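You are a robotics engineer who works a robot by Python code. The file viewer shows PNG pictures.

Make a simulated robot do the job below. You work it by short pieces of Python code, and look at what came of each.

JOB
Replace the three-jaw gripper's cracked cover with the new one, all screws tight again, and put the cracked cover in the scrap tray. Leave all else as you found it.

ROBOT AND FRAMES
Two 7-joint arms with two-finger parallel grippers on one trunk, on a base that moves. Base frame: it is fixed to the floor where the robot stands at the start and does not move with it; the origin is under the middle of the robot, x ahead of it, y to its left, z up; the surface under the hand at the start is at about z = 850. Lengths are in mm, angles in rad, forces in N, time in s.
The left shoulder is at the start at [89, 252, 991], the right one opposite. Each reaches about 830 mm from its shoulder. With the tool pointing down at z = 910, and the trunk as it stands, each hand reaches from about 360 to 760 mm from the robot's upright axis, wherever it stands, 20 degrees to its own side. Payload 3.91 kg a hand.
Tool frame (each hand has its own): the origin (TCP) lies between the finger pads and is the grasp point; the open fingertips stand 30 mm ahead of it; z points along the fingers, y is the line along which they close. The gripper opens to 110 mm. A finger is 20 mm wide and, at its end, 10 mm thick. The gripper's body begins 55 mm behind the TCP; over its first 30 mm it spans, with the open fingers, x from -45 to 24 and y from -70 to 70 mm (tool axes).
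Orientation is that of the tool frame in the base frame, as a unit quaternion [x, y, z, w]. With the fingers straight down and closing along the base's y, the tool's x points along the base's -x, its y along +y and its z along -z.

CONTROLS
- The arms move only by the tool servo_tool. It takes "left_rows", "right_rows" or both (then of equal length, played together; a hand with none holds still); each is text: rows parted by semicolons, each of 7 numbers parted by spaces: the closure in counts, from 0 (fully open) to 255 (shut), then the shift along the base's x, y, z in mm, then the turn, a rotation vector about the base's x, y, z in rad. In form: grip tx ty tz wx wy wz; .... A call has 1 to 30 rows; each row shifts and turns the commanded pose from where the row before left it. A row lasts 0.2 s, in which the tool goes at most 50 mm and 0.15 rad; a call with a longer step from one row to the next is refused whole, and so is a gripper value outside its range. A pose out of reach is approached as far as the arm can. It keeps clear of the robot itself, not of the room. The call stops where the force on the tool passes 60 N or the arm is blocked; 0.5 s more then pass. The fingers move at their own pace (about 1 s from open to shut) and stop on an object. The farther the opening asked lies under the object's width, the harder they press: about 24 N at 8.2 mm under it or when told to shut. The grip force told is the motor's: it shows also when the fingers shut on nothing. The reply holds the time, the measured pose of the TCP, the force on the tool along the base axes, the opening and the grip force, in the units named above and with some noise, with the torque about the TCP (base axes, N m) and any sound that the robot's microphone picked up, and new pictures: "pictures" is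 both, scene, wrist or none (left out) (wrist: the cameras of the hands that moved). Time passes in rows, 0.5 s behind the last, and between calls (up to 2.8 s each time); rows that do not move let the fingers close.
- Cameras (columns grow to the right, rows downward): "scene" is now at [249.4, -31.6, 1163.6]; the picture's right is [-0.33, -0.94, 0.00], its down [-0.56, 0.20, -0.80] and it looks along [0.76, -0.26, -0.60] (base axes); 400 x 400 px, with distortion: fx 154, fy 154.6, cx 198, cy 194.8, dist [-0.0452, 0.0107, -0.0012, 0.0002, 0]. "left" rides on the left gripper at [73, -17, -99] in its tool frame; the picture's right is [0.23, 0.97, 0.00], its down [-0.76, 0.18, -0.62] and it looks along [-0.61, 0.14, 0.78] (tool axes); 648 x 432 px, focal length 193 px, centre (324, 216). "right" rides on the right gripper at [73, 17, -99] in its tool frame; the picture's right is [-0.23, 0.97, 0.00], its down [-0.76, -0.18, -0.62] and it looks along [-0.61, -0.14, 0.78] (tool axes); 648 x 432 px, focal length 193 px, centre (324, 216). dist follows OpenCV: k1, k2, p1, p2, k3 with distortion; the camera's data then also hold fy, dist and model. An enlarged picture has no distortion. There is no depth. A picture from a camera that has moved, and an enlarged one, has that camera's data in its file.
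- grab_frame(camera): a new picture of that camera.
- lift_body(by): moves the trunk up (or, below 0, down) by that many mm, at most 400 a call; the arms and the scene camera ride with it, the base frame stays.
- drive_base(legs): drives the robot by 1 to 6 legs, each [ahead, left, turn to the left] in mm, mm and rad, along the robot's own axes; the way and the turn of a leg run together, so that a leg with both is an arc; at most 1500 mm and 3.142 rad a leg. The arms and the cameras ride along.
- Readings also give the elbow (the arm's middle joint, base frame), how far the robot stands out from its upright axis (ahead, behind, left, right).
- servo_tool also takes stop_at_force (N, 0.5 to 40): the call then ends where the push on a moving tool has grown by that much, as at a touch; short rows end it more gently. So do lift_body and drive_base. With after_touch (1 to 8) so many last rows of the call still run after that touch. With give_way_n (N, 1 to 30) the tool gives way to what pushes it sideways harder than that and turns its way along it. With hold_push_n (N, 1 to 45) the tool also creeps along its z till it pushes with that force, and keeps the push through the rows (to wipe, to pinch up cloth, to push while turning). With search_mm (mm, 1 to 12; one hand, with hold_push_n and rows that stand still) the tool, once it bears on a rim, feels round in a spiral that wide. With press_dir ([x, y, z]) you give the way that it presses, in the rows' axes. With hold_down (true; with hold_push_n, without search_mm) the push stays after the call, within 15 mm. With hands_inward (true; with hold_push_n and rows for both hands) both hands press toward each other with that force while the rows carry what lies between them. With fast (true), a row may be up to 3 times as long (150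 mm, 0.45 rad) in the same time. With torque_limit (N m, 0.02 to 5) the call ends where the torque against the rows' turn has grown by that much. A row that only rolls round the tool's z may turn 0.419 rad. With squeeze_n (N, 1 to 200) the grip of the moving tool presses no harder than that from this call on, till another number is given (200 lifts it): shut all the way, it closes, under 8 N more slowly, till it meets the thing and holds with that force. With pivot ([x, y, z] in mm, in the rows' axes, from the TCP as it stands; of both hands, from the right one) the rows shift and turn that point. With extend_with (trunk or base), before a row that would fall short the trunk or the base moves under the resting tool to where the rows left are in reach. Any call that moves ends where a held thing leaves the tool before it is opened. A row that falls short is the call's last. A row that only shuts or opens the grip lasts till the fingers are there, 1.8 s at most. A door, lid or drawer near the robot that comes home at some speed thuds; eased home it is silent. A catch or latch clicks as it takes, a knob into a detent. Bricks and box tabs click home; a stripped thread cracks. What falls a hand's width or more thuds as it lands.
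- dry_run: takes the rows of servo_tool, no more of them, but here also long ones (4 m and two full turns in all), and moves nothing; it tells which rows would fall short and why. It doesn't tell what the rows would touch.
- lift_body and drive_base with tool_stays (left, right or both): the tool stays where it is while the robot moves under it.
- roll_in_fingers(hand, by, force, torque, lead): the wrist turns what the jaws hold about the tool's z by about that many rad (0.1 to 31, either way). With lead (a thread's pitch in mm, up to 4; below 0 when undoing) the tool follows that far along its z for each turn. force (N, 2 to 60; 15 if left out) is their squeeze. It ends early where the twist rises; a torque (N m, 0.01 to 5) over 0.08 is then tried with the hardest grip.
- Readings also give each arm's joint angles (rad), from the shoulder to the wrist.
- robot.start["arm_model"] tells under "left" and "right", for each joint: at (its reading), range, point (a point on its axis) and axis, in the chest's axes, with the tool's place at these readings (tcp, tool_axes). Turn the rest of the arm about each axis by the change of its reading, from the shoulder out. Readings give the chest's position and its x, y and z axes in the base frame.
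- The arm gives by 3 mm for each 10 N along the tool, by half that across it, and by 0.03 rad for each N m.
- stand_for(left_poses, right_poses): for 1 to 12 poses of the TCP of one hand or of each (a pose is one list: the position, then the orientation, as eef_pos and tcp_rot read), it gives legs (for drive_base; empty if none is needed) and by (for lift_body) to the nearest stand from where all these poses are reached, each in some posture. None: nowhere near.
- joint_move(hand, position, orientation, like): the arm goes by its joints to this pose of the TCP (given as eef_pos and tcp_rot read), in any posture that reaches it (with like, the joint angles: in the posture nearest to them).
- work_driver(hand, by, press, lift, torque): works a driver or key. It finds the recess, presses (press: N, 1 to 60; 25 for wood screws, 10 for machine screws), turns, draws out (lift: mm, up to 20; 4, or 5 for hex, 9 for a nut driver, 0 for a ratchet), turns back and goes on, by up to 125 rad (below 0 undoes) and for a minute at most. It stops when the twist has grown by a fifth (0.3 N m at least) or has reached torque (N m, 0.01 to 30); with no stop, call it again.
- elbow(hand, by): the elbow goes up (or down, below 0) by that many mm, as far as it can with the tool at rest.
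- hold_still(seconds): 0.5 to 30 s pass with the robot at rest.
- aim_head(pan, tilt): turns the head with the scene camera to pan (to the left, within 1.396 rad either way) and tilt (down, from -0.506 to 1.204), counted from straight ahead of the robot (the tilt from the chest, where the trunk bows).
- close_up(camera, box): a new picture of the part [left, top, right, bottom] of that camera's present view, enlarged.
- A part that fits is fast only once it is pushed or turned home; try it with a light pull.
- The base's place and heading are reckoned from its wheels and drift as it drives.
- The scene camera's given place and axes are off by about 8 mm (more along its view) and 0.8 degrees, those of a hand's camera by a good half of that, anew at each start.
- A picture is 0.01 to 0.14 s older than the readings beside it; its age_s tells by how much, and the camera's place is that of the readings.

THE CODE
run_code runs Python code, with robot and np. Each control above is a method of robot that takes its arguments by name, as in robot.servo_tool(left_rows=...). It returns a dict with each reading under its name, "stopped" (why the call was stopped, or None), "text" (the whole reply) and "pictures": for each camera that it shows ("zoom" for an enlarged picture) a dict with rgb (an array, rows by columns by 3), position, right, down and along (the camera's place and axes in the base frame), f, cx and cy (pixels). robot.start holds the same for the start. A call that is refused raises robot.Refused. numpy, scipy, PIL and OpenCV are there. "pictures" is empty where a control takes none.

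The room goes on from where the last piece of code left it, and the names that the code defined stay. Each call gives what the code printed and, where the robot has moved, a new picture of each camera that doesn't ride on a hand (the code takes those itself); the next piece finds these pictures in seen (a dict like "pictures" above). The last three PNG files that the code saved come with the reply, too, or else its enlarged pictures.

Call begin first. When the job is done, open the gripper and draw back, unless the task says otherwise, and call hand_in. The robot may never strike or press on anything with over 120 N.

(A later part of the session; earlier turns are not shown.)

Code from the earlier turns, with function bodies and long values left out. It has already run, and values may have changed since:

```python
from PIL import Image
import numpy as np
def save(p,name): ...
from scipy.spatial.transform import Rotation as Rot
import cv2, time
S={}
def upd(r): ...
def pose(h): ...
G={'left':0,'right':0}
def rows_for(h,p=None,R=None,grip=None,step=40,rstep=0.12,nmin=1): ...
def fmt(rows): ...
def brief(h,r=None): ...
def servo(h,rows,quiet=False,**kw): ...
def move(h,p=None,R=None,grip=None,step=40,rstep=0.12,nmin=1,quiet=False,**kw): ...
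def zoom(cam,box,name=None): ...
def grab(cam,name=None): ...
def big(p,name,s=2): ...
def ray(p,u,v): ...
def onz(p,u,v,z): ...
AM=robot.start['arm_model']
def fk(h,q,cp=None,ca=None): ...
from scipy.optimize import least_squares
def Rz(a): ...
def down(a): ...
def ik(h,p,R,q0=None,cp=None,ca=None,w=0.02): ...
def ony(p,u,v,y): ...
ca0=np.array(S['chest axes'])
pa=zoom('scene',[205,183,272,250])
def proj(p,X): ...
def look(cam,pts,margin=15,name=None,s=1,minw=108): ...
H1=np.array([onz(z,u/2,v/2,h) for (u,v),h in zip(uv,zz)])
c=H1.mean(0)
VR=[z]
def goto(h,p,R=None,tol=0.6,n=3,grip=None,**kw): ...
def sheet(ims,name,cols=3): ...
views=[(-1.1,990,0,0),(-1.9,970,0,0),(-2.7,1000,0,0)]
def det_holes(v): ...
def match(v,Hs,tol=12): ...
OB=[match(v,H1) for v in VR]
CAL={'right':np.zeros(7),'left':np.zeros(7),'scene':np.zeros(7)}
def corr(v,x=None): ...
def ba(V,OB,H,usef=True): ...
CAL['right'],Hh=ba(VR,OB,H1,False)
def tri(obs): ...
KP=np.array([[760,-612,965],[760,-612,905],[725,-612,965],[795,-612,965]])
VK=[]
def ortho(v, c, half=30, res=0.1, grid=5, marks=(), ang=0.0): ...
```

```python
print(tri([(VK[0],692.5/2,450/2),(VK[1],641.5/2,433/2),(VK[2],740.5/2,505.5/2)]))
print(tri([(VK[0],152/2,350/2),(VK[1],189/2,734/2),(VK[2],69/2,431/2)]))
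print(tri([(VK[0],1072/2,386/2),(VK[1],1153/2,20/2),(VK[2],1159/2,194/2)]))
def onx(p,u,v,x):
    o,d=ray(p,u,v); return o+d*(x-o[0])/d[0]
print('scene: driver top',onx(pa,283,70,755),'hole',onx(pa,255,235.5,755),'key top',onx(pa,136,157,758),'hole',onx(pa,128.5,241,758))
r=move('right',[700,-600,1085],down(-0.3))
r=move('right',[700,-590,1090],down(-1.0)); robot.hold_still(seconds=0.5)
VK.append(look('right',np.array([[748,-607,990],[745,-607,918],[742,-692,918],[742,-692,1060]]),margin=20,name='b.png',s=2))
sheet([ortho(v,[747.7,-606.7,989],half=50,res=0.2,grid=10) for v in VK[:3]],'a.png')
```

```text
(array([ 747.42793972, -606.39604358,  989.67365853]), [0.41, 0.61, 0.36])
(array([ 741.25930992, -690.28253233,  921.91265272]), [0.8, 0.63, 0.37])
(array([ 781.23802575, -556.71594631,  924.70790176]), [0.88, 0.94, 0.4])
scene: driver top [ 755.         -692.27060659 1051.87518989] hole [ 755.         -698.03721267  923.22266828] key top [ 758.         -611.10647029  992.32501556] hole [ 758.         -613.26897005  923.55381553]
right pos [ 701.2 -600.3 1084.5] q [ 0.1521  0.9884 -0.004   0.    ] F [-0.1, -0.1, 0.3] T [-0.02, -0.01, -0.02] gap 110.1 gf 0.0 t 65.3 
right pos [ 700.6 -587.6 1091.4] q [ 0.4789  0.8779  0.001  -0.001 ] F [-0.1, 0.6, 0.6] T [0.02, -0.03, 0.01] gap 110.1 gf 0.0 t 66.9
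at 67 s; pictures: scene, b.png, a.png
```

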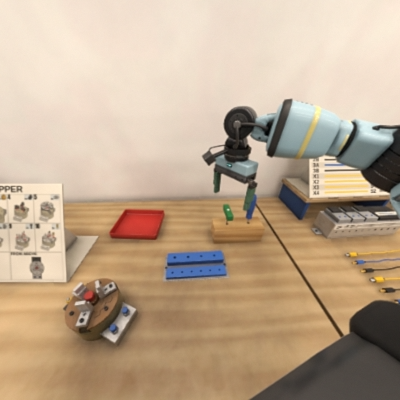

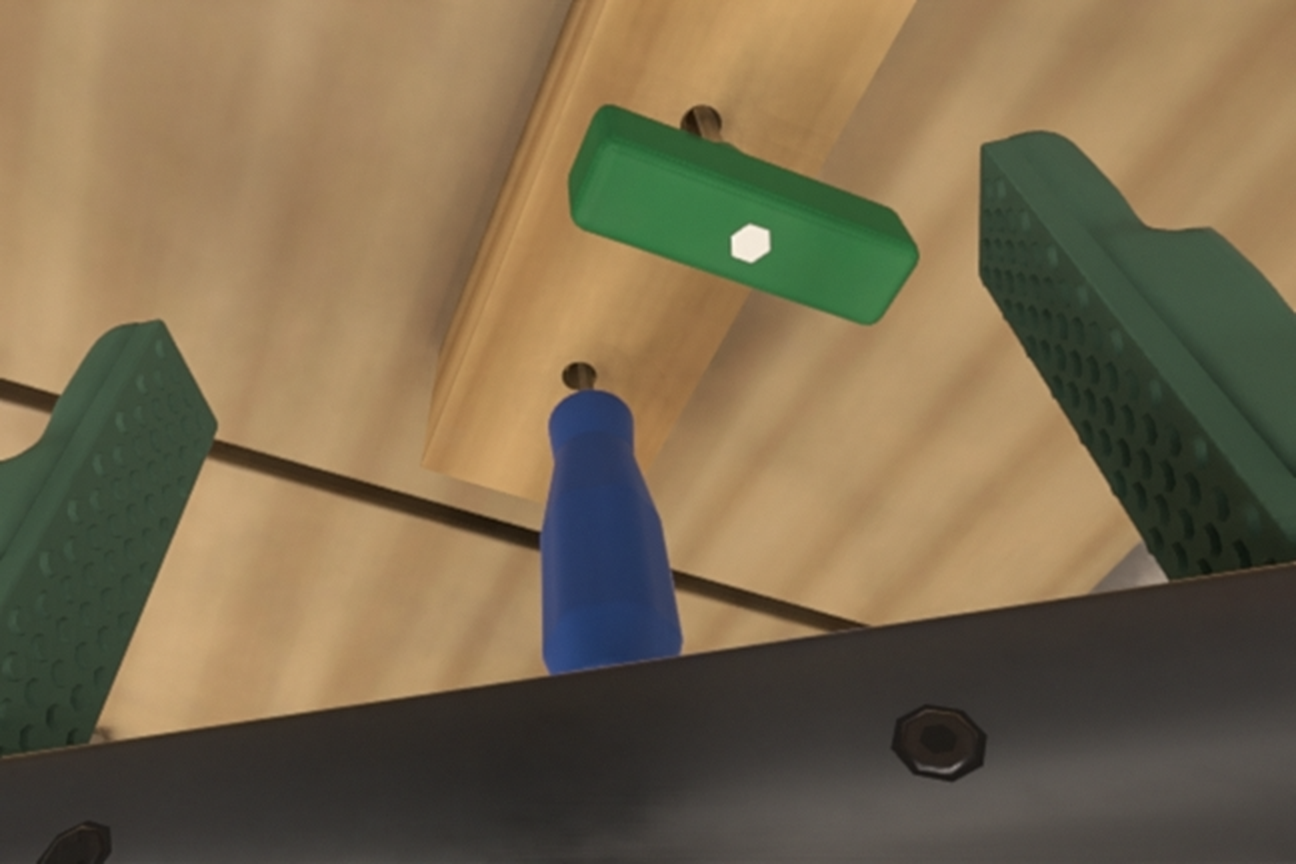

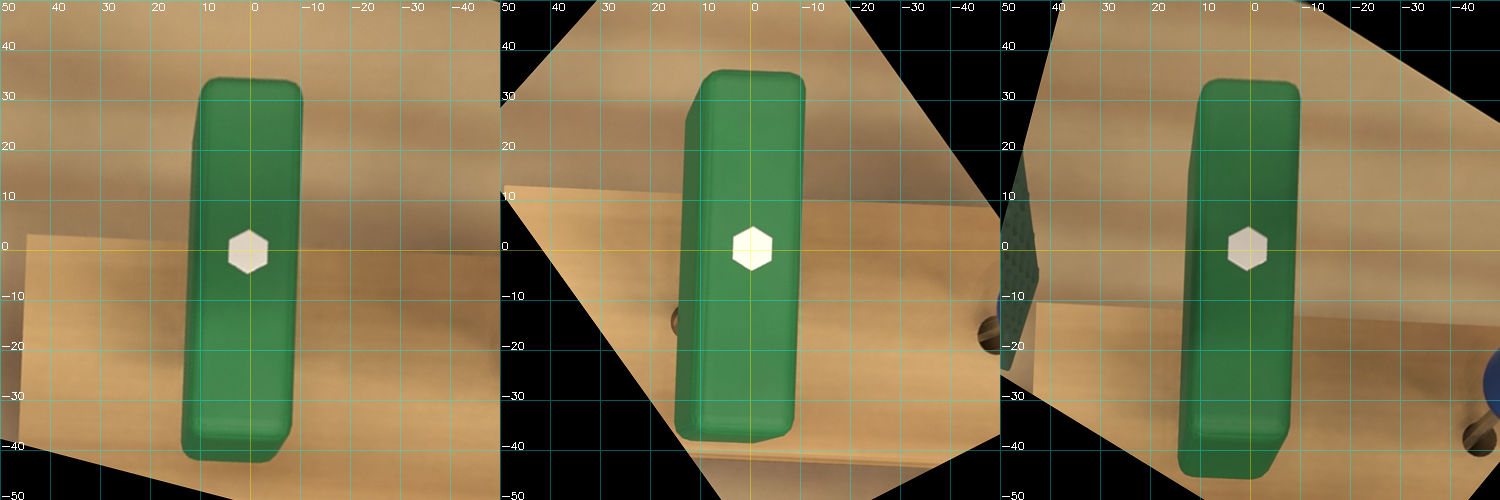

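```python
v=look('right',np.array([[748,-607,990],[745,-607,922]]),margin=10,name='a.png',s=2); VK.append(v)
pk=zoom('scene',[208,195,248,235]); big(pk,'b.png')
```

```text
at 67 s; pictures: a.png, b.png
```

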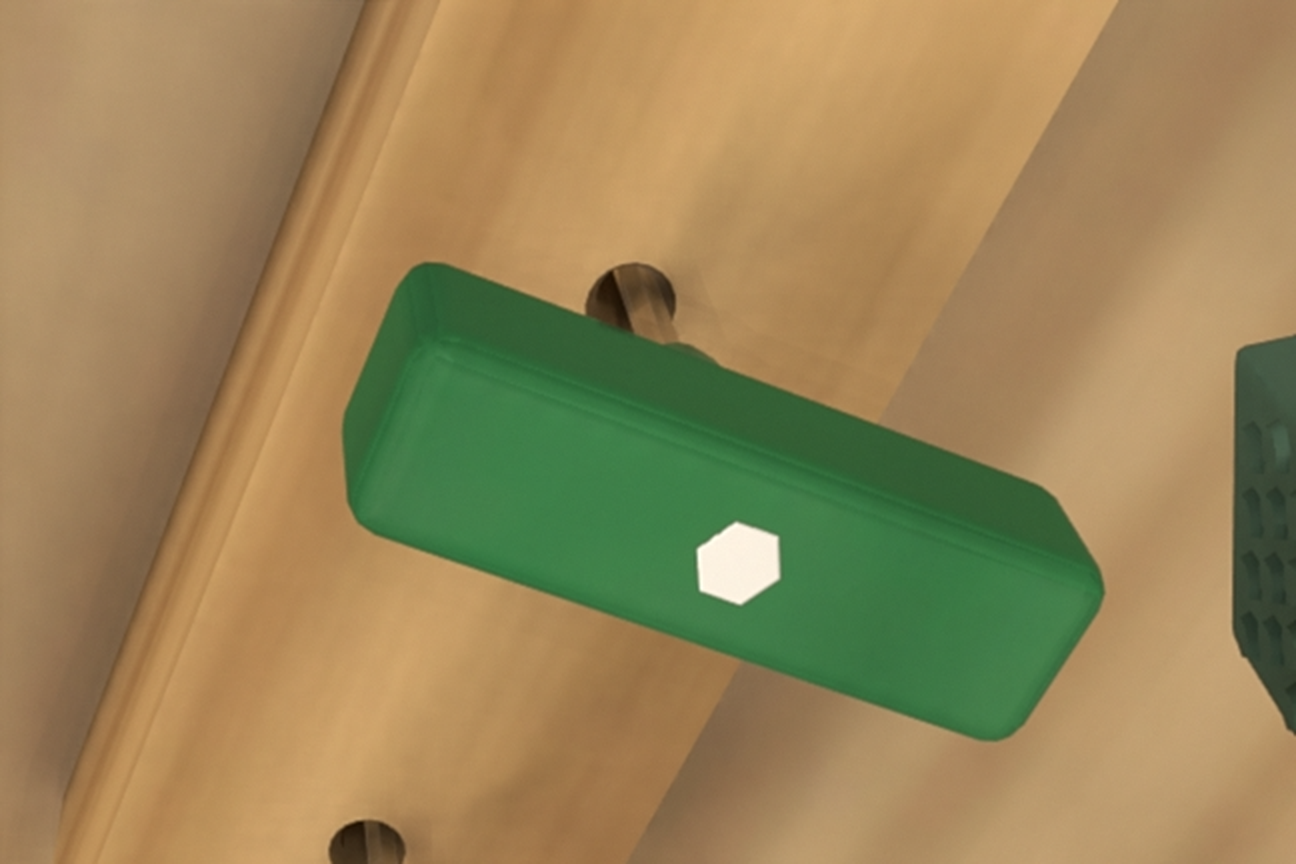

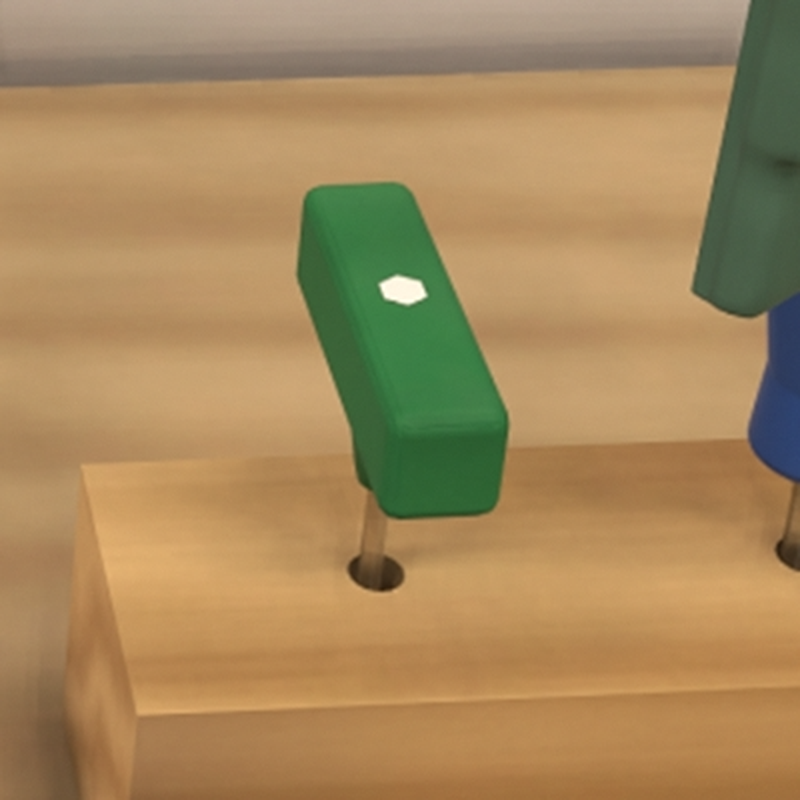

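```python
Kt,e=tri([(VK[0],692.5/2,450/2),(VK[1],641.5/2,433/2),(VK[2],740.5/2,505.5/2),(VK[4],738.5/2,563/2)]); print(Kt,e)
print(tri([(VK[0],152/2,350/2),(VK[1],189/2,734/2),(VK[2],69/2,431/2),(VK[3],579/2,376/2)]))
w=corr(VK[4])
print('top',onz(w,738.5/2,563/2,Kt[2]),'hole',onz(w,631/2,302/2,922),'shaft',onz(w,647/2,301/2,922),'dhole',onz(w,367/2,848/2,922))
def plane(p,a,b):
    n=np.cross(ray(p,*a)[1],ray(p,*b)[1]); return n/np.linalg.norm(n)
n1=plane(w,(647/2,301/2),(738.5/2,563/2)); n2=plane(pk,(371/2,573/2),(403/2,290/2))
ax=np.cross(n1,n2); ax/=ax[2]; print(ax)
print(onz(pk,371/2,573/2,922)-onz(pk,376/2,573/2,922), onz(pk,349/2,573/2,922)-onz(pk,404/2,573/2,922))
```

```text
[ 748.10403981 -606.47094618  988.39348791] [0.49, 0.78, 0.33, 0.59]
(array([ 741.64212821, -690.55602571,  921.52582933]), [1.06, 0.41, 0.28, 0.75])
top [ 748.31085098 -605.9006308   988.39348791] hole [ 745.8727879  -606.03596411  922.        ] shaft [ 747.64438673 -605.31817746  922.        ] dhole [ 742.21794752 -690.05211972  922.        ]
[-0.01286347  0.01670994  1.        ]
[0.09985057 0.9699352  0.        ] [ 1.0983563  10.66928717  0.        ]
at 67 s; pictures: none, as the robot has not moved
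```

```python
def gc(gap): return int(round(255*(1-gap/110.)))
def grip(h,g,n=1,**kw): return servo(h,[[g,0,0,0,0,0,0]]*n,**kw)
grip('right',gc(42))
KEYPOSE=(np.array([748,-606.3,988.]),down(-0.035))
goto('right',[748,-606.3,1085],KEYPOSE[1])
goto('right',[748,-606.3,1028],KEYPOSE[1])
v=look('right',np.array([[748,-607,990],[715,-607,990],[780,-640,1000],[780,-570,1000]]),margin=10,name='a.png',s=2)
Image.fromarray(ortho(v,[748,-606.3,989],half=50,res=0.125,grid=10)).save('b.png')
big(zoom('scene',[200,160,270,230]),'c.png')
```

```text
right pos [ 700.6 -587.7 1091.2] q [ 0.4789  0.8779  0.001  -0.001 ] F [0.1, 0.8, -0.3] T [-0.02, 0.01, 0.01] gap 41.5 gf 0.0 t 68.3 
right pos [ 747.7 -606.7 1084.7] q [0.017  0.9999 0.     0.    ] F [0.0, -0.3, 0.2] T [-0.01, 0.02, -0.02] gap 41.5 gf 0.1 t 71.1 
right pos [ 748.2 -607.6 1028.4] q [ 0.014   0.9999 -0.002  -0.001 ] F [-0.7, 1.3, -0.5] T [-0.02, -0.02, 0.0] gap 41.5 gf 0.0 t 73.4
at 73 s; pictures: scene, a.png, b.png, c.png
```

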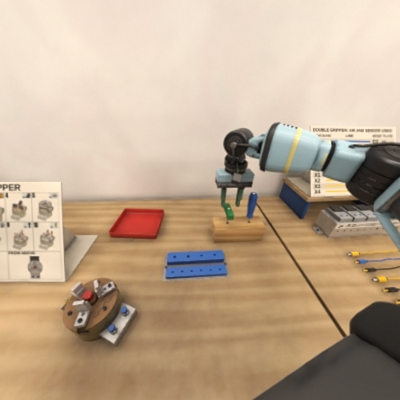

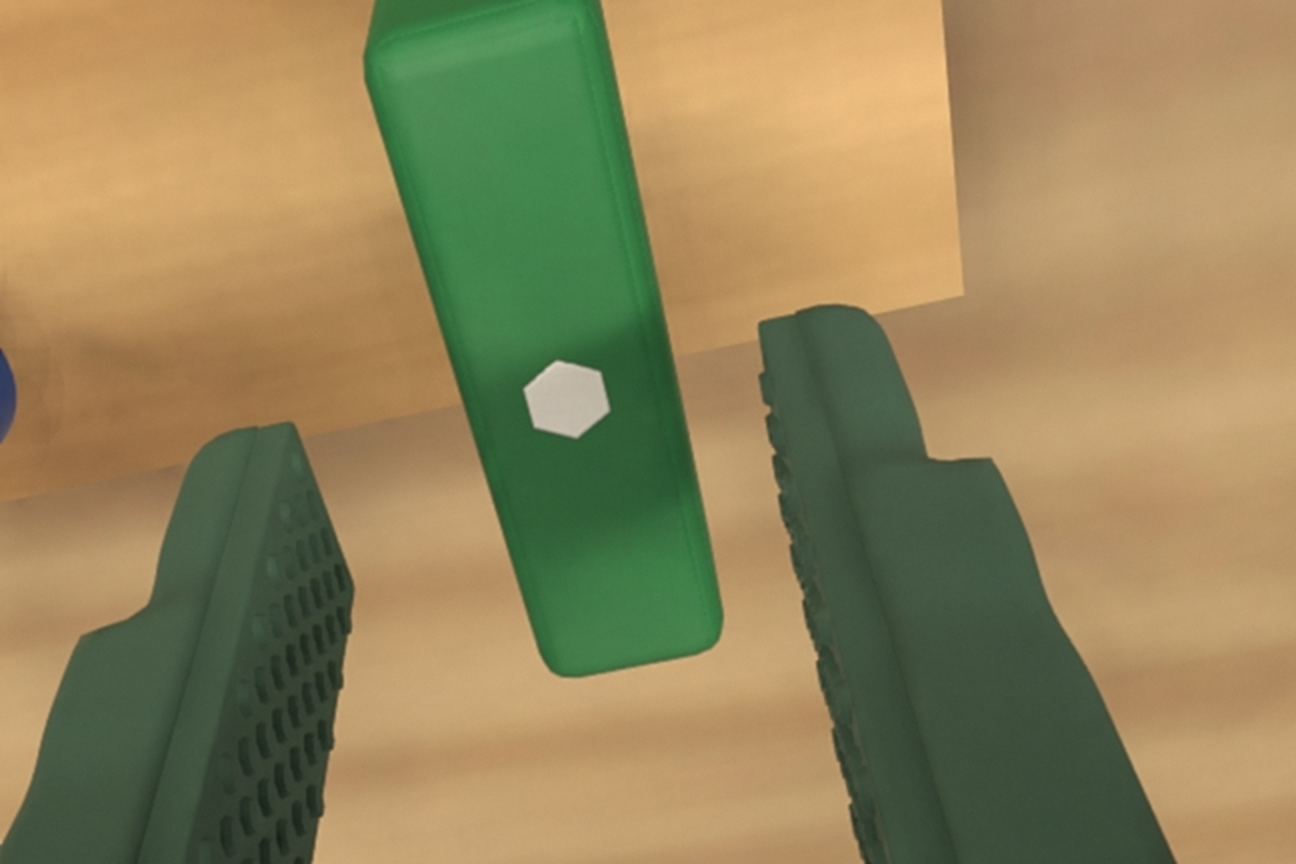

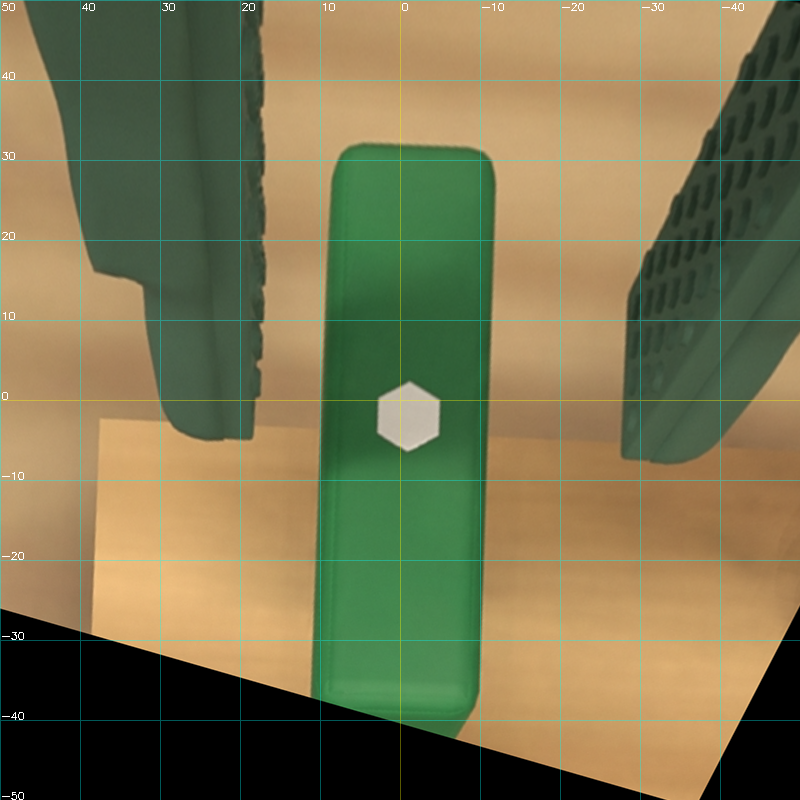

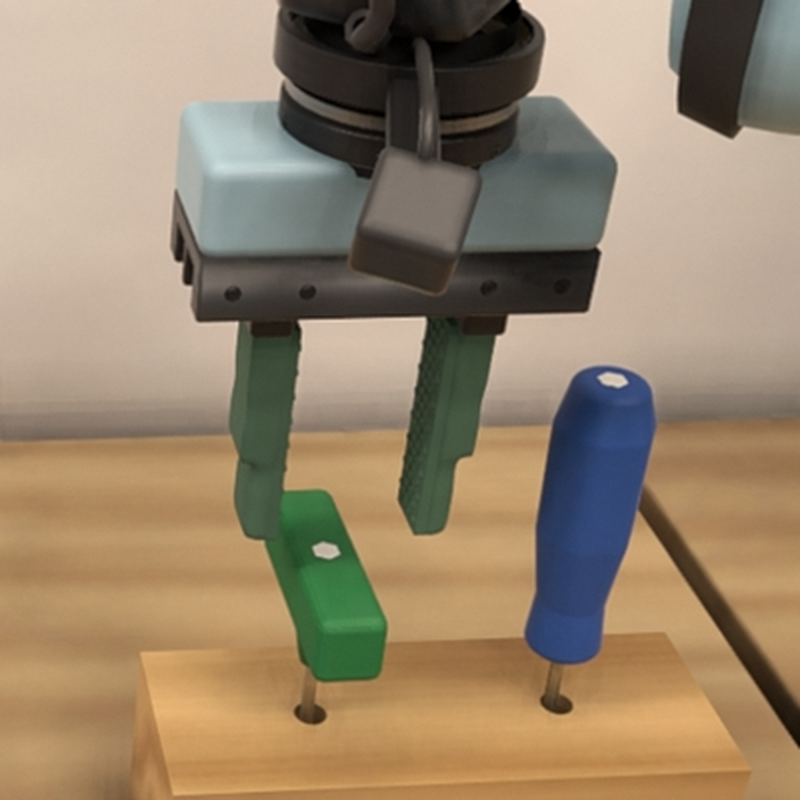

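```python
# nominal mount, from a picture and the pose reading
def mount(h):
    s=1 if h=='right' else -1
    A=np.array([[-0.2295*s,0.9733,0],[-0.7609,-0.1795*s,-0.6236],[-0.6069,-0.1432*s,0.7818]]).T
    U,_,Vt=np.linalg.svd(A); return U@Vt
def toolview(v,cal=None):
    h=v['cam']; w=dict(v); A=mount(h); w['position']=CP[h].copy(); w['right'],w['down'],w['along']=A.T
    return corr(w,cal)
p0=robot.grab_frame(camera='right')['pictures']['right']; P,Rm=pose('right')
print(Rm.inv().apply(p0['position']-P))
CP={'right':np.array([73.4,16.8,-99.]),'left':np.array([73.4,-16.8,-99.])}
print(robot.start['right_eef_pos'])
for cal in (np.zeros(7),None):
    tv=toolview(v,cal)
    print([onz(tv,a/2,b/2,30).round(2) for a,b in[(293,422),(354,590),(759,322)]])
print(tri([(VK[0],692.5/2,450/2),(VK[1],641.5/2,433/2),(VK[2],740.5/2,505.5/2),(VK[4],738.5/2,563/2),(v,567.5/2,399/2)]))
```

```text
[ 75.39939402  16.70516506 -98.32171094]
[341.2, -265.8, 1040.3]
[array([  7.56, -20.54,  30.  ]), array([-12.06, -20.65,  30.  ]), array([ 7.64, 22.96, 30.  ])]
[array([  9.33, -23.81,  30.  ]), array([-10.01, -24.24,  30.  ]), array([ 8.25, 19.46, 30.  ])]
(array([ 748.31334427, -606.92887062,  987.09586124]), [0.37, 0.67, 1.01, 0.68, 1.47])
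at 73 s; pictures: none, as the robot has not moved
```

```python
for i in range(5):
    r=upd(robot.hold_still(seconds=0.5)); p0=grab('right'); P,Rm=pose('right')
    A=np.array([p0['right'],p0['down'],p0['along']]).T
    Rt=Rot.from_matrix(A@mount('right').T)
    z=zoom('right',[260,150,368,222])
    g=z['rgb'].astype(float); m=(g.min(2)>150)&(g[...,2]>0.85*g[...,0]); yy,xx=np.nonzero(m)
    print(P,r['right_tcp_rot'],p0['position'],z['position'],Rm.inv().apply(p0['position']-P).round(2),(Rt*Rm.inv()).as_rotvec().round(4),xx.mean().round(2),yy.mean().round(2),S['time_s'])
print(r['text'])
```

```text
[ 748.2 -607.6 1028.4] [0.013, 1.0, -0.003, 0.0] [ 673.5 -588.4 1126.8] [ 673.5 -588.4 1126.8] [ 75.17  16.66 -98.51] [ 0.0008  0.0006 -0.0002] 419.55 193.98 73.9
[ 748.2 -607.6 1028.3] [0.013, 1.0, -0.003, 0.0] [ 673.5 -588.3 1126.8] [ 673.5 -588.3 1126.8] [ 75.17  16.76 -98.61] [ 0.0008  0.0008 -0.0001] 419.19 194.24 74.4
[ 748.2 -607.5 1028.3] [0.013, 1.0, -0.003, 0.0] [ 673.5 -588.3 1126.8] [ 673.5 -588.3 1126.8] [ 75.17  16.66 -98.61] [ 0.0008  0.0008 -0.0001] 419.12 194.37 74.9
[ 748.2 -607.6 1028.3] [0.013, 1.0, -0.003, 0.0] [ 673.5 -588.3 1126.8] [ 673.5 -588.3 1126.8] [ 75.17  16.76 -98.61] [ 0.0009  0.0008 -0.0002] 419.28 194.2 75.5
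[ 748.2 -607.6 1028.3] [0.013, 1.0, -0.003, 0.0] [ 673.5 -588.3 1126.8] [ 673.5 -588.3 1126.8] [ 75.17  16.76 -98.61] [ 0.0009  0.0008 -0.0002] 419.38 194.2 76.0
time_s: 76.0
left_eef_pos: [454.2, -52.3, 1131.0]
left_tcp_rot: [-0.664, 0.748, 0.0, 0.0]
left_wrist_force: [0.1, -1.1, 0.1]
left_mean force: [-0.18, -0.28, -0.24]
left_ft_torque: [-0.01, 0.0, -0.01]
left_finger_gap: 110.2
left_finger_force: 0.0
left_joint angles: [2.621, 1.079, -1.688, 1.906, -1.182, 1.845, -1.072]
left_elbow: [200.1, 94.2, 1227.4]
right_eef_pos: [748.2, -607.6, 1028.3]
right_tcp_rot: [0.013, 1.0, -0.003, 0.0]
right_wrist_force: [-0.4, -0.5, -0.1]
right_mean force: [0.32, 0.18, -0.14]
right_ft_torque: [-0.04, 0.03, -0.05]
right_finger_gap: 41.5
right_finger_force: 0.0
right_joint angles: [2.36, 0.724, -1.798, 1.424, -1.342, 1.593, -2.192]
right_elbow: [539.0, -833.0, 1207.2]
trunk travel left (down, up): [-394.0, 120.0]
robot x, y, heading: [115.4, -473.6, 0.25]
stands out: [633.0, 293.0, 601.0, 525.0]
chest position: [161.4, -462.7, 1140.0]
chest axes: [[0.8611, 0.2175, -0.4595], [-0.2449, 0.9695, 0.0], [0.4455, 0.1125, 0.8882]]
head pan, tilt: [-0.351, 0.548]
at 76 s; pictures: scene, 143_zoom.png, 146_zoom.png, 149_zoom.png
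```

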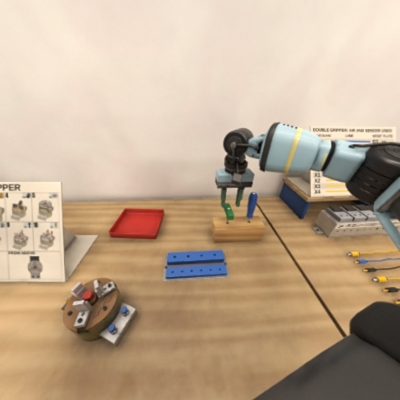

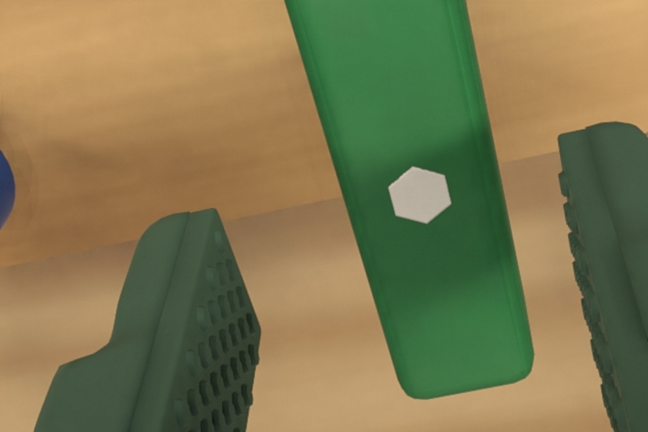

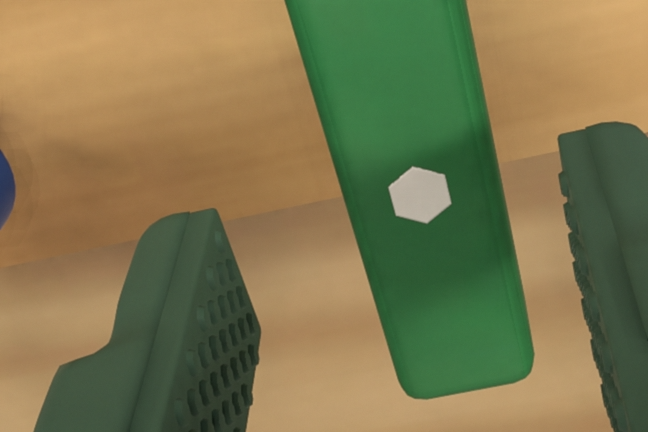

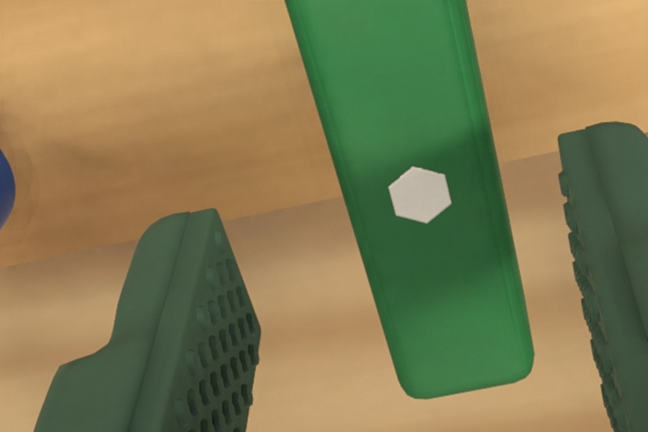

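```python
def rel(h,d=(0,0,0),w=(0,0,0),n=1,g=None,**kw):
    g=G[h] if g is None else g
    return servo(h,[[g,*(np.array(d,float)/n),*(np.array(w,float)/n)]]*n,**kw)
rel('right',[0,2.0,0])
r=rel('right',[0,0,-38],n=6,stop_at_force=4)
big(zoom('scene',[200,160,270,230]),'c.png')
v=look('right',np.array([[748,-607,990],[715,-607,990],[780,-640,1000],[780,-570,1000]]),margin=10,name='a.png',s=2)
```

```text
right pos [ 747.7 -604.2 1029.1] q [ 0.013   0.9999 -0.003   0.    ] F [-0.5, 0.0, -0.2] T [-0.01, 0.01, 0.01] gap 41.5 gf 0.1 t 76.4 
right pos [ 748.5 -603.3  988.7] q [ 0.013   0.9999 -0.003   0.    ] F [-0.9, 0.4, 0.7] T [-0.03, 0.02, 0.0] gap 41.5 gf 0.1 t 78.4
at 78 s; pictures: scene, c.png, a.png
```

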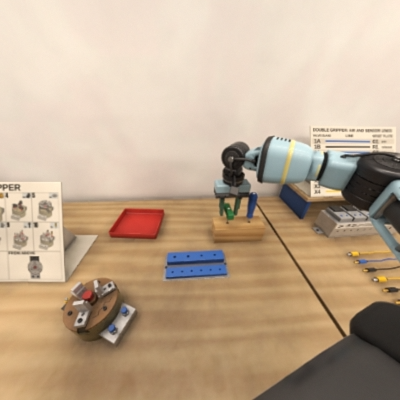

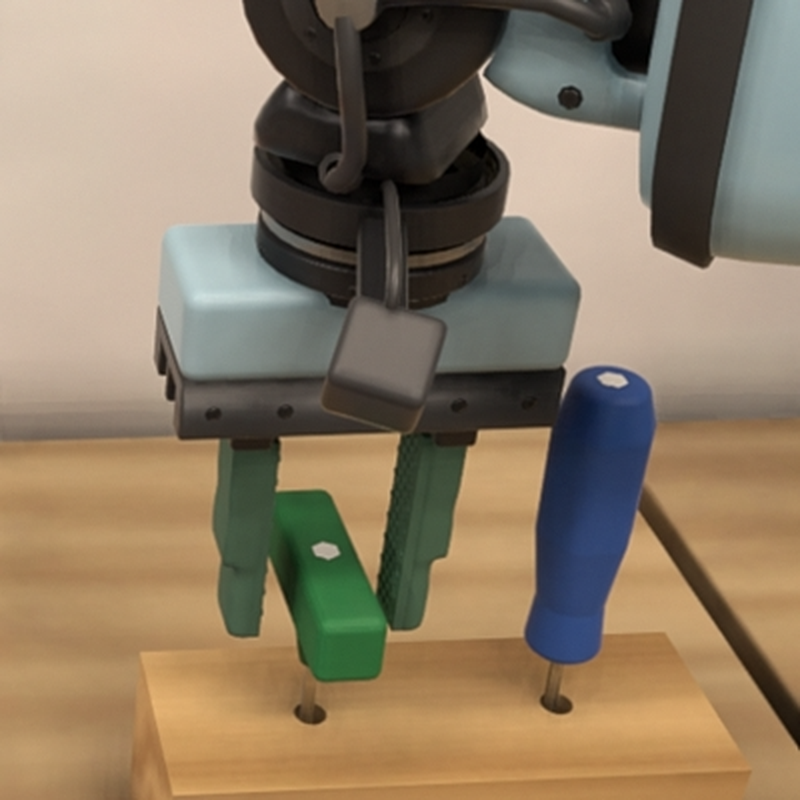

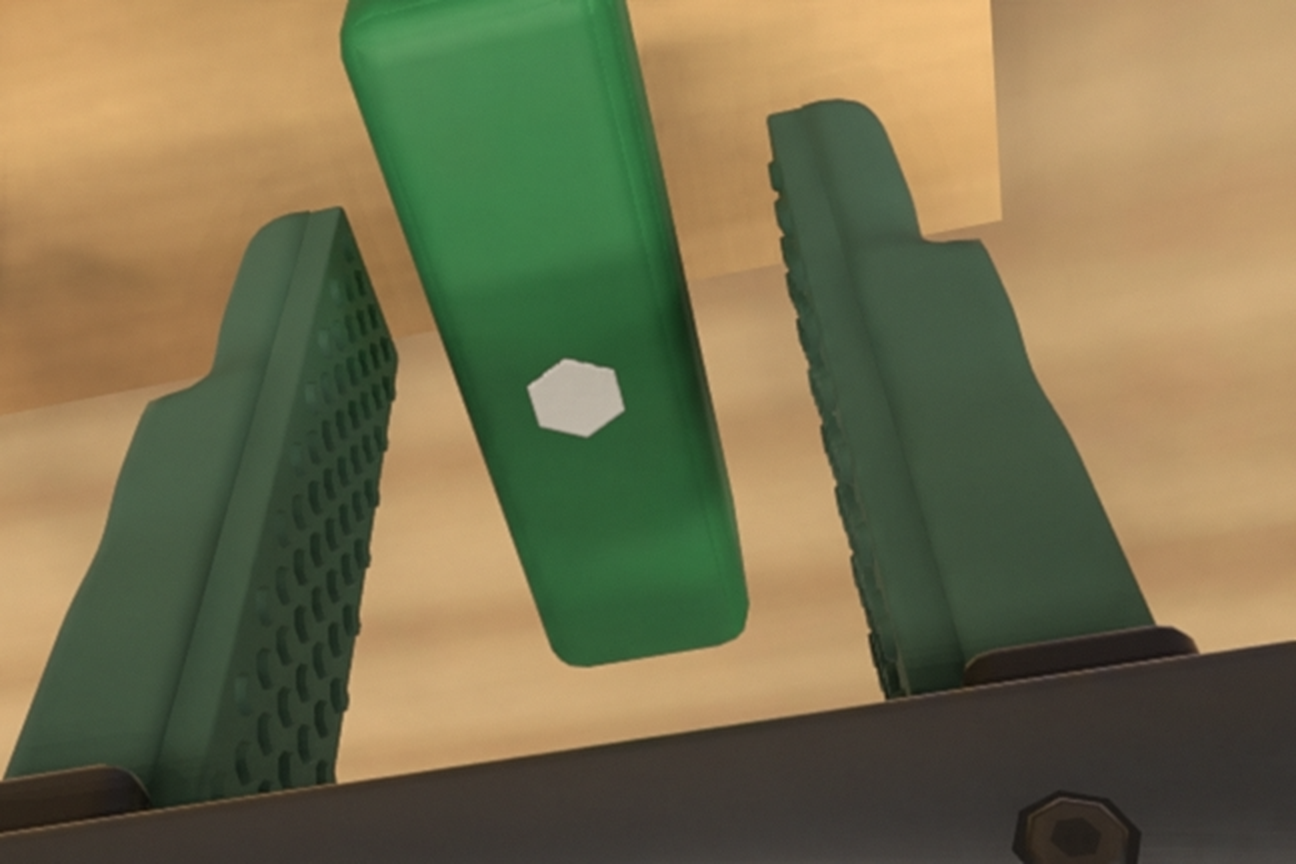

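```python
P,Rm=pose('right'); print(Rm.inv().apply(v['position']-P).round(2), v['position'])
tv=toolview(v)
for zt in(-2,0,2,4): print(zt,onz(tv,576/2,397/2,zt).round(2))
print([onz(tv,a/2,b/2,30).round(2) for a,b in[(342,207),(398,359),(768,116)]])
print(onz(corr(v),576/2,397/2,987))
```

```text
[  74.95   15.95 -101.4 ] [ 674.  -584.8 1090. ]
-2 [ 3.01 -1.86 -2.  ]
0 [ 1.59 -2.16  0.  ]
2 [ 0.16 -2.46  2.  ]
4 [-1.26 -2.76  4.  ]
[array([  9.31, -23.85,  30.  ]), array([ -9.85, -24.19,  30.  ]), array([ 8.19, 19.43, 30.  ])]
[ 748.08000824 -606.81148188  987.        ]
at 78 s; pictures: none, as the robot has not moved
```

```python
r=grip('right',255,squeeze_n=200)
r=grip('right',255,n=3)
KEYGRAB=dict(pose=pose('right'),view=look('right',np.array([[748,-607,990],[715,-607,990],[780,-640,1000],[780,-570,1000]]),margin=10,name='a.png',s=2),full=grab('right'))
r=rel('right',[0,0,30],n=4,stop_at_force=8)
if not r['stopped']: r=rel('right',[0,0,60],n=4,stop_at_force=8)
big(zoom('scene',[195,145,285,235]),'c.png')
```

```text
right pos [ 748.6 -603.3  988.6] q [ 0.013   0.9999 -0.003   0.    ] F [-0.2, -0.6, -0.5] T [0.0, -0.01, 0.0] gap 21.0 gf 23.9 t 79.2 
right pos [ 748.6 -603.3  988.6] q [ 0.013   0.9999 -0.003   0.    ] F [-0.8, 0.3, 0.4] T [-0.02, 0.01, 0.02] gap 21.0 gf 24.5 t 79.9 
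right pos [ 746.9 -603.4 1019.6] q [ 0.013   0.9999 -0.003   0.    ] F [0.8, -0.1, -0.9] T [0.0, -0.01, 0.03] gap 21.0 gf 24.3 t 81.5 
right pos [ 747.1 -606.3 1079.8] q [ 0.014   0.9999 -0.002   0.    ] F [0.2, -0.4, -0.8] T [0.0, 0.0, -0.03] gap 21.0 gf 23.9 t 84.2
at 84 s; pictures: scene, a.png, c.png
```

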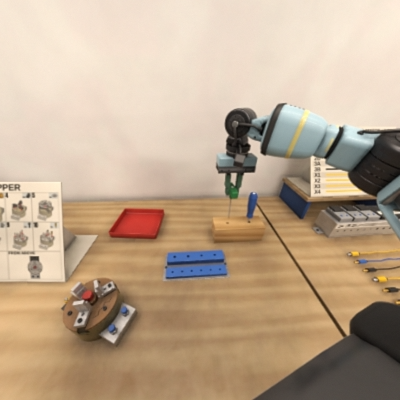

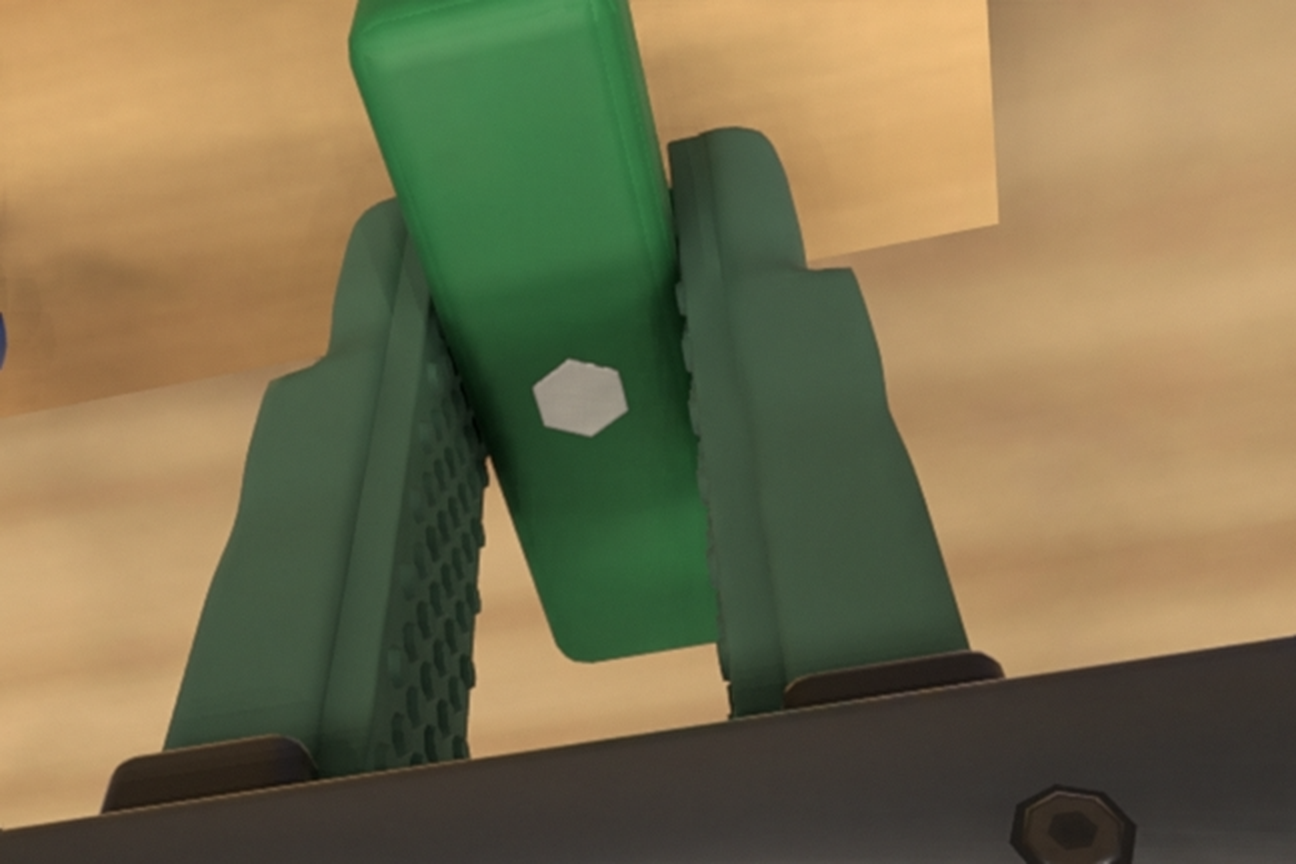

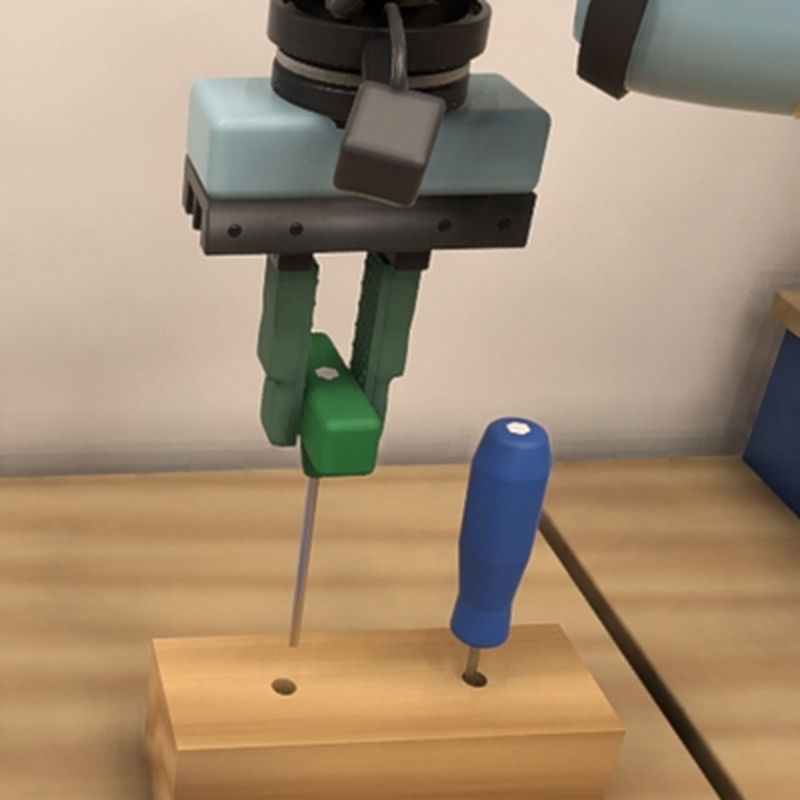

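```python
P,Rm=pose('right')
v=look('right',np.array([P+[0,0,-135],P+[0,0,-100]]),margin=20,name='a.png',s=2); KEYOUT=v
KEYOUTPOSE=pose('right')
r=move('right',[745,-600,1130])
r=move('right',[600,-600,1130],down(-0.5))
cp_=np.array(S['chest position']); print(S['chest position'],S['chest axes'],S['robot x, y, heading'])
```

```text
right pos [ 743.7 -597.2 1130.6] q [ 0.014   0.9999 -0.003  -0.002 ] F [-0.8, -0.7, -1.7] T [0.0, -0.04, -0.01] gap 21.0 gf 23.7 t 85.1 
right pos [ 599.9 -601.6 1130.8] q [ 0.2479  0.9688 -0.001   0.003 ] F [0.2, 0.2, -1.3] T [0.0, -0.03, 0.02] gap 21.0 gf 24.1 t 86.3 
[160.3, -463.4, 1146.4] [[0.8655, 0.2187, -0.4507], [-0.245, 0.9695, 0.0], [0.437, 0.1104, 0.8927]] [115.4, -473.6, 0.25]
at 86 s; pictures: scene, a.png
```

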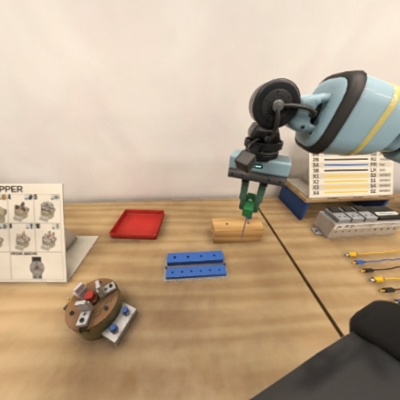

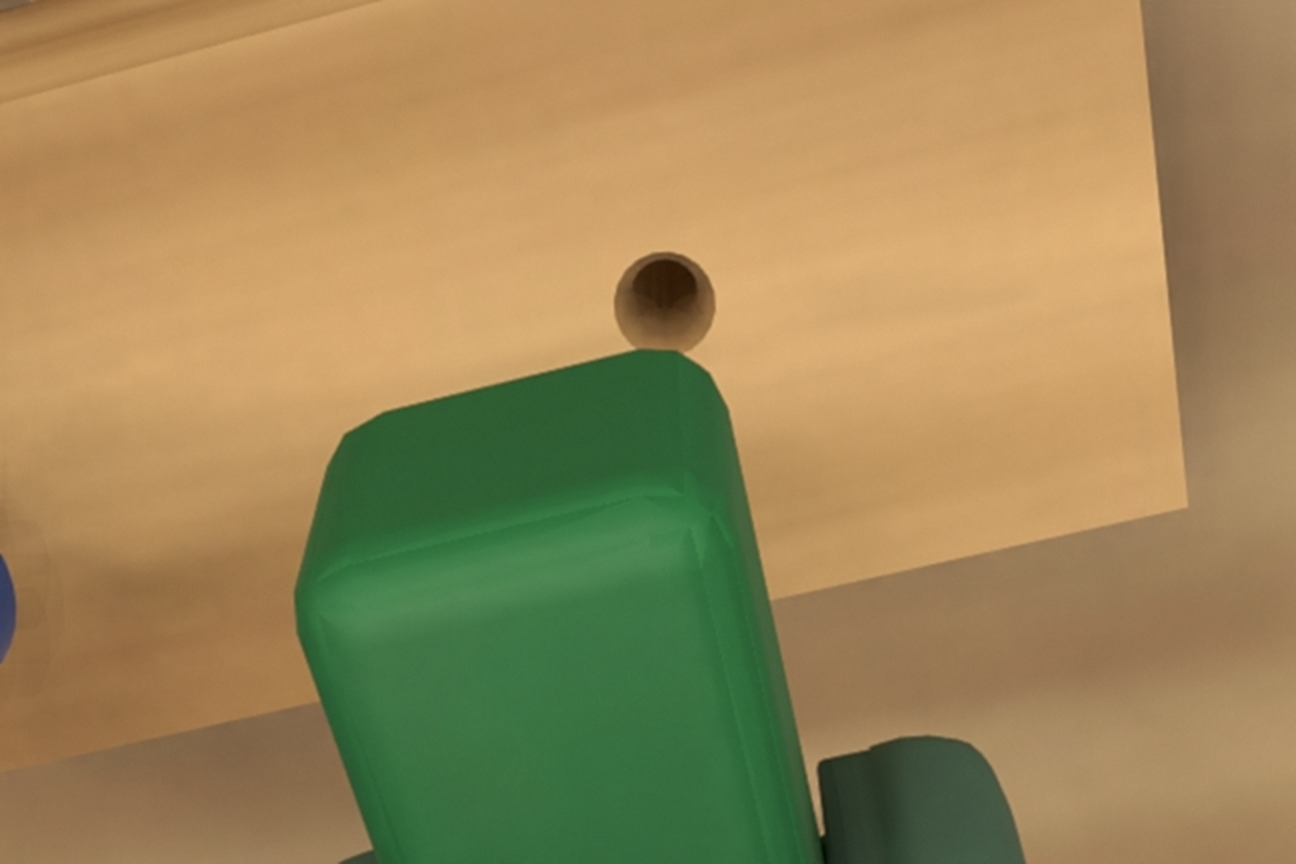

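```python
def chest_at(bx,by,hd):
    return np.array([bx,by,0])+Rz(hd).apply([46,0,1144]), (Rz(hd).as_matrix()@ca0.T).T
def best(h,t,cp,ca,yaw):
    q,e,m=ik(h,np.array(t,float),down(yaw),cp=cp,ca=ca)
    rg=np.array(AM[h]['range']); mm=np.minimum(q-rg[:,0],rg[:,1]-q)
    return '%s e%.0f m%.2f(j%d) q7 %.1f el%.2f'%(h[0],e,mm[:6].min(),mm[:6].argmin()+1,q[6],q[3])
for bx,by,hd in[(100,-330,0),(110,-380,0),(90,-330,-0.15),(120,-350,-0.1)]:
    cp,ca=chest_at(bx,by,hd); print(bx,by,hd)
    print('  key  ',best('right',[510,-215,1070],cp,ca,0))
    print('  grip ',best('left',[510,-215,940],cp,ca,0))
    print('  h1   ',best('left',[602,-400,895],cp,ca,0))
    print('  h6   ',best('left',[595,-549,895],cp,ca,0))
    print('  cover',best('left',[475,110,885],cp,ca,1.2))
```

```text
100 -330 0
  key   r e0 m0.31(j2) q7 -1.6 el1.45
  grip  l e0 m0.42(j4) q7 -1.7 el2.10
  h1    l e0 m0.38(j2) q7 -1.8 el1.30
  h6    l e24 m0.00(j2) q7 -1.9 el0.85
  cover l e0 m0.40(j4) q7 -1.4 el2.11
110 -380 0
  key   r e0 m0.15(j2) q7 -1.6 el1.28
  grip  l e0 m0.32(j4) q7 -1.7 el2.19
  h1    l e0 m0.54(j2) q7 -1.8 el1.50
  h6    l e0 m0.07(j2) q7 -1.9 el0.94
  cover l e0 m0.48(j4) q7 -1.5 el2.03
90 -330 -0.15
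  key   r e0 m0.11(j2) q7 -1.8 el1.23
  grip  l e0 m0.31(j4) q7 -1.6 el2.21
  h1    l e0 m0.60(j6) q7 -1.7 el1.46
  h6    l e0 m0.09(j2) q7 -1.9 el0.80
  cover l e0 m0.34(j4) q7 -1.4 el2.17
120 -350 -0.1
  key   r e0 m0.13(j2) q7 -1.6 el1.33
  grip  l e0 m0.23(j4) q7 -1.6 el2.29
  h1    l e0 m0.60(j2) q7 -1.7 el1.58
  h6    l e0 m0.13(j2) q7 -1.8 el1.00
  cover l e0 m0.33(j4) q7 -1.4 el2.19
at 86 s; pictures: none, as the robot has not moved
```

```python
r=upd(robot.drive_base(legs=[[0,0,-0.27],[-3,108,0]])); print(S['robot x, y, heading'],r['stopped'])
brief('left');brief('right')
r=upd(robot.aim_head(pan=0.25,tilt=0.75))
```

```text
[110.9, -364.2, -0.019] None
left pos [ 554.6  -47.  1130.8] q [-0.5591  0.8291 -0.001   0.001 ] F [0.4, 0.0, -1.0] T [0.02, -0.03, 0.01] gap 110.2 gf 0.1 t 89.1 
right pos [ 548.4 -614.8 1130.5] q [ 0.3741  0.9274 -0.002   0.003 ] F [-0.2, 0.5, -1.3] T [0.01, 0.03, 0.02] gap 21.0 gf 24.0 t 89.1
at 91 s; pictures: scene
```

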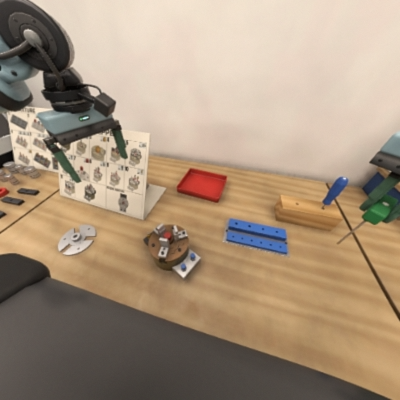

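```python
r=move('right',[470,-680,1130],down(-0.3))
r=move('left',[540,-330,1100],down(0.0))
r=move('left',[610,-450,1020],down(-0.1))
for k in r:
    if 'reach' in k: print(k,r[k])
print(S['left_joint angles'])
v=look('left',Hh,margin=25,name='a.png',s=2)
print(match(v,Hh,20).keys())
```

```text
right pos [ 469.1 -680.5 1131.1] q [0.15   0.9887 0.001  0.    ] F [0.0, -0.8, -1.2] T [0.01, 0.0, 0.01] gap 21.0 gf 24.2 t 91.8 
left pos [ 537.3 -330.1 1100.1] q [0.003 1.    0.001 0.   ] F [0.4, -0.7, 0.1] T [0.0, -0.02, -0.01] gap 110.2 gf 0.1 t 94.3 
left pos [ 612.3 -450.1 1017.7] q [ 0.048   0.9988 -0.001  -0.002 ] F [-0.7, 0.4, 0.1] T [0.02, -0.03, 0.0] gap 110.2 gf 0.2 t 95.8 
[2.286, -0.024, -1.66, 1.288, -1.311, 1.548, -1.92]
dict_keys([np.int64(5), np.int64(4), np.int64(3), np.int64(2), np.int64(1), np.int64(0), np.int64(9), np.int64(8), np.int64(7), np.int64(6)])
at 96 s; pictures: scene, a.png
```

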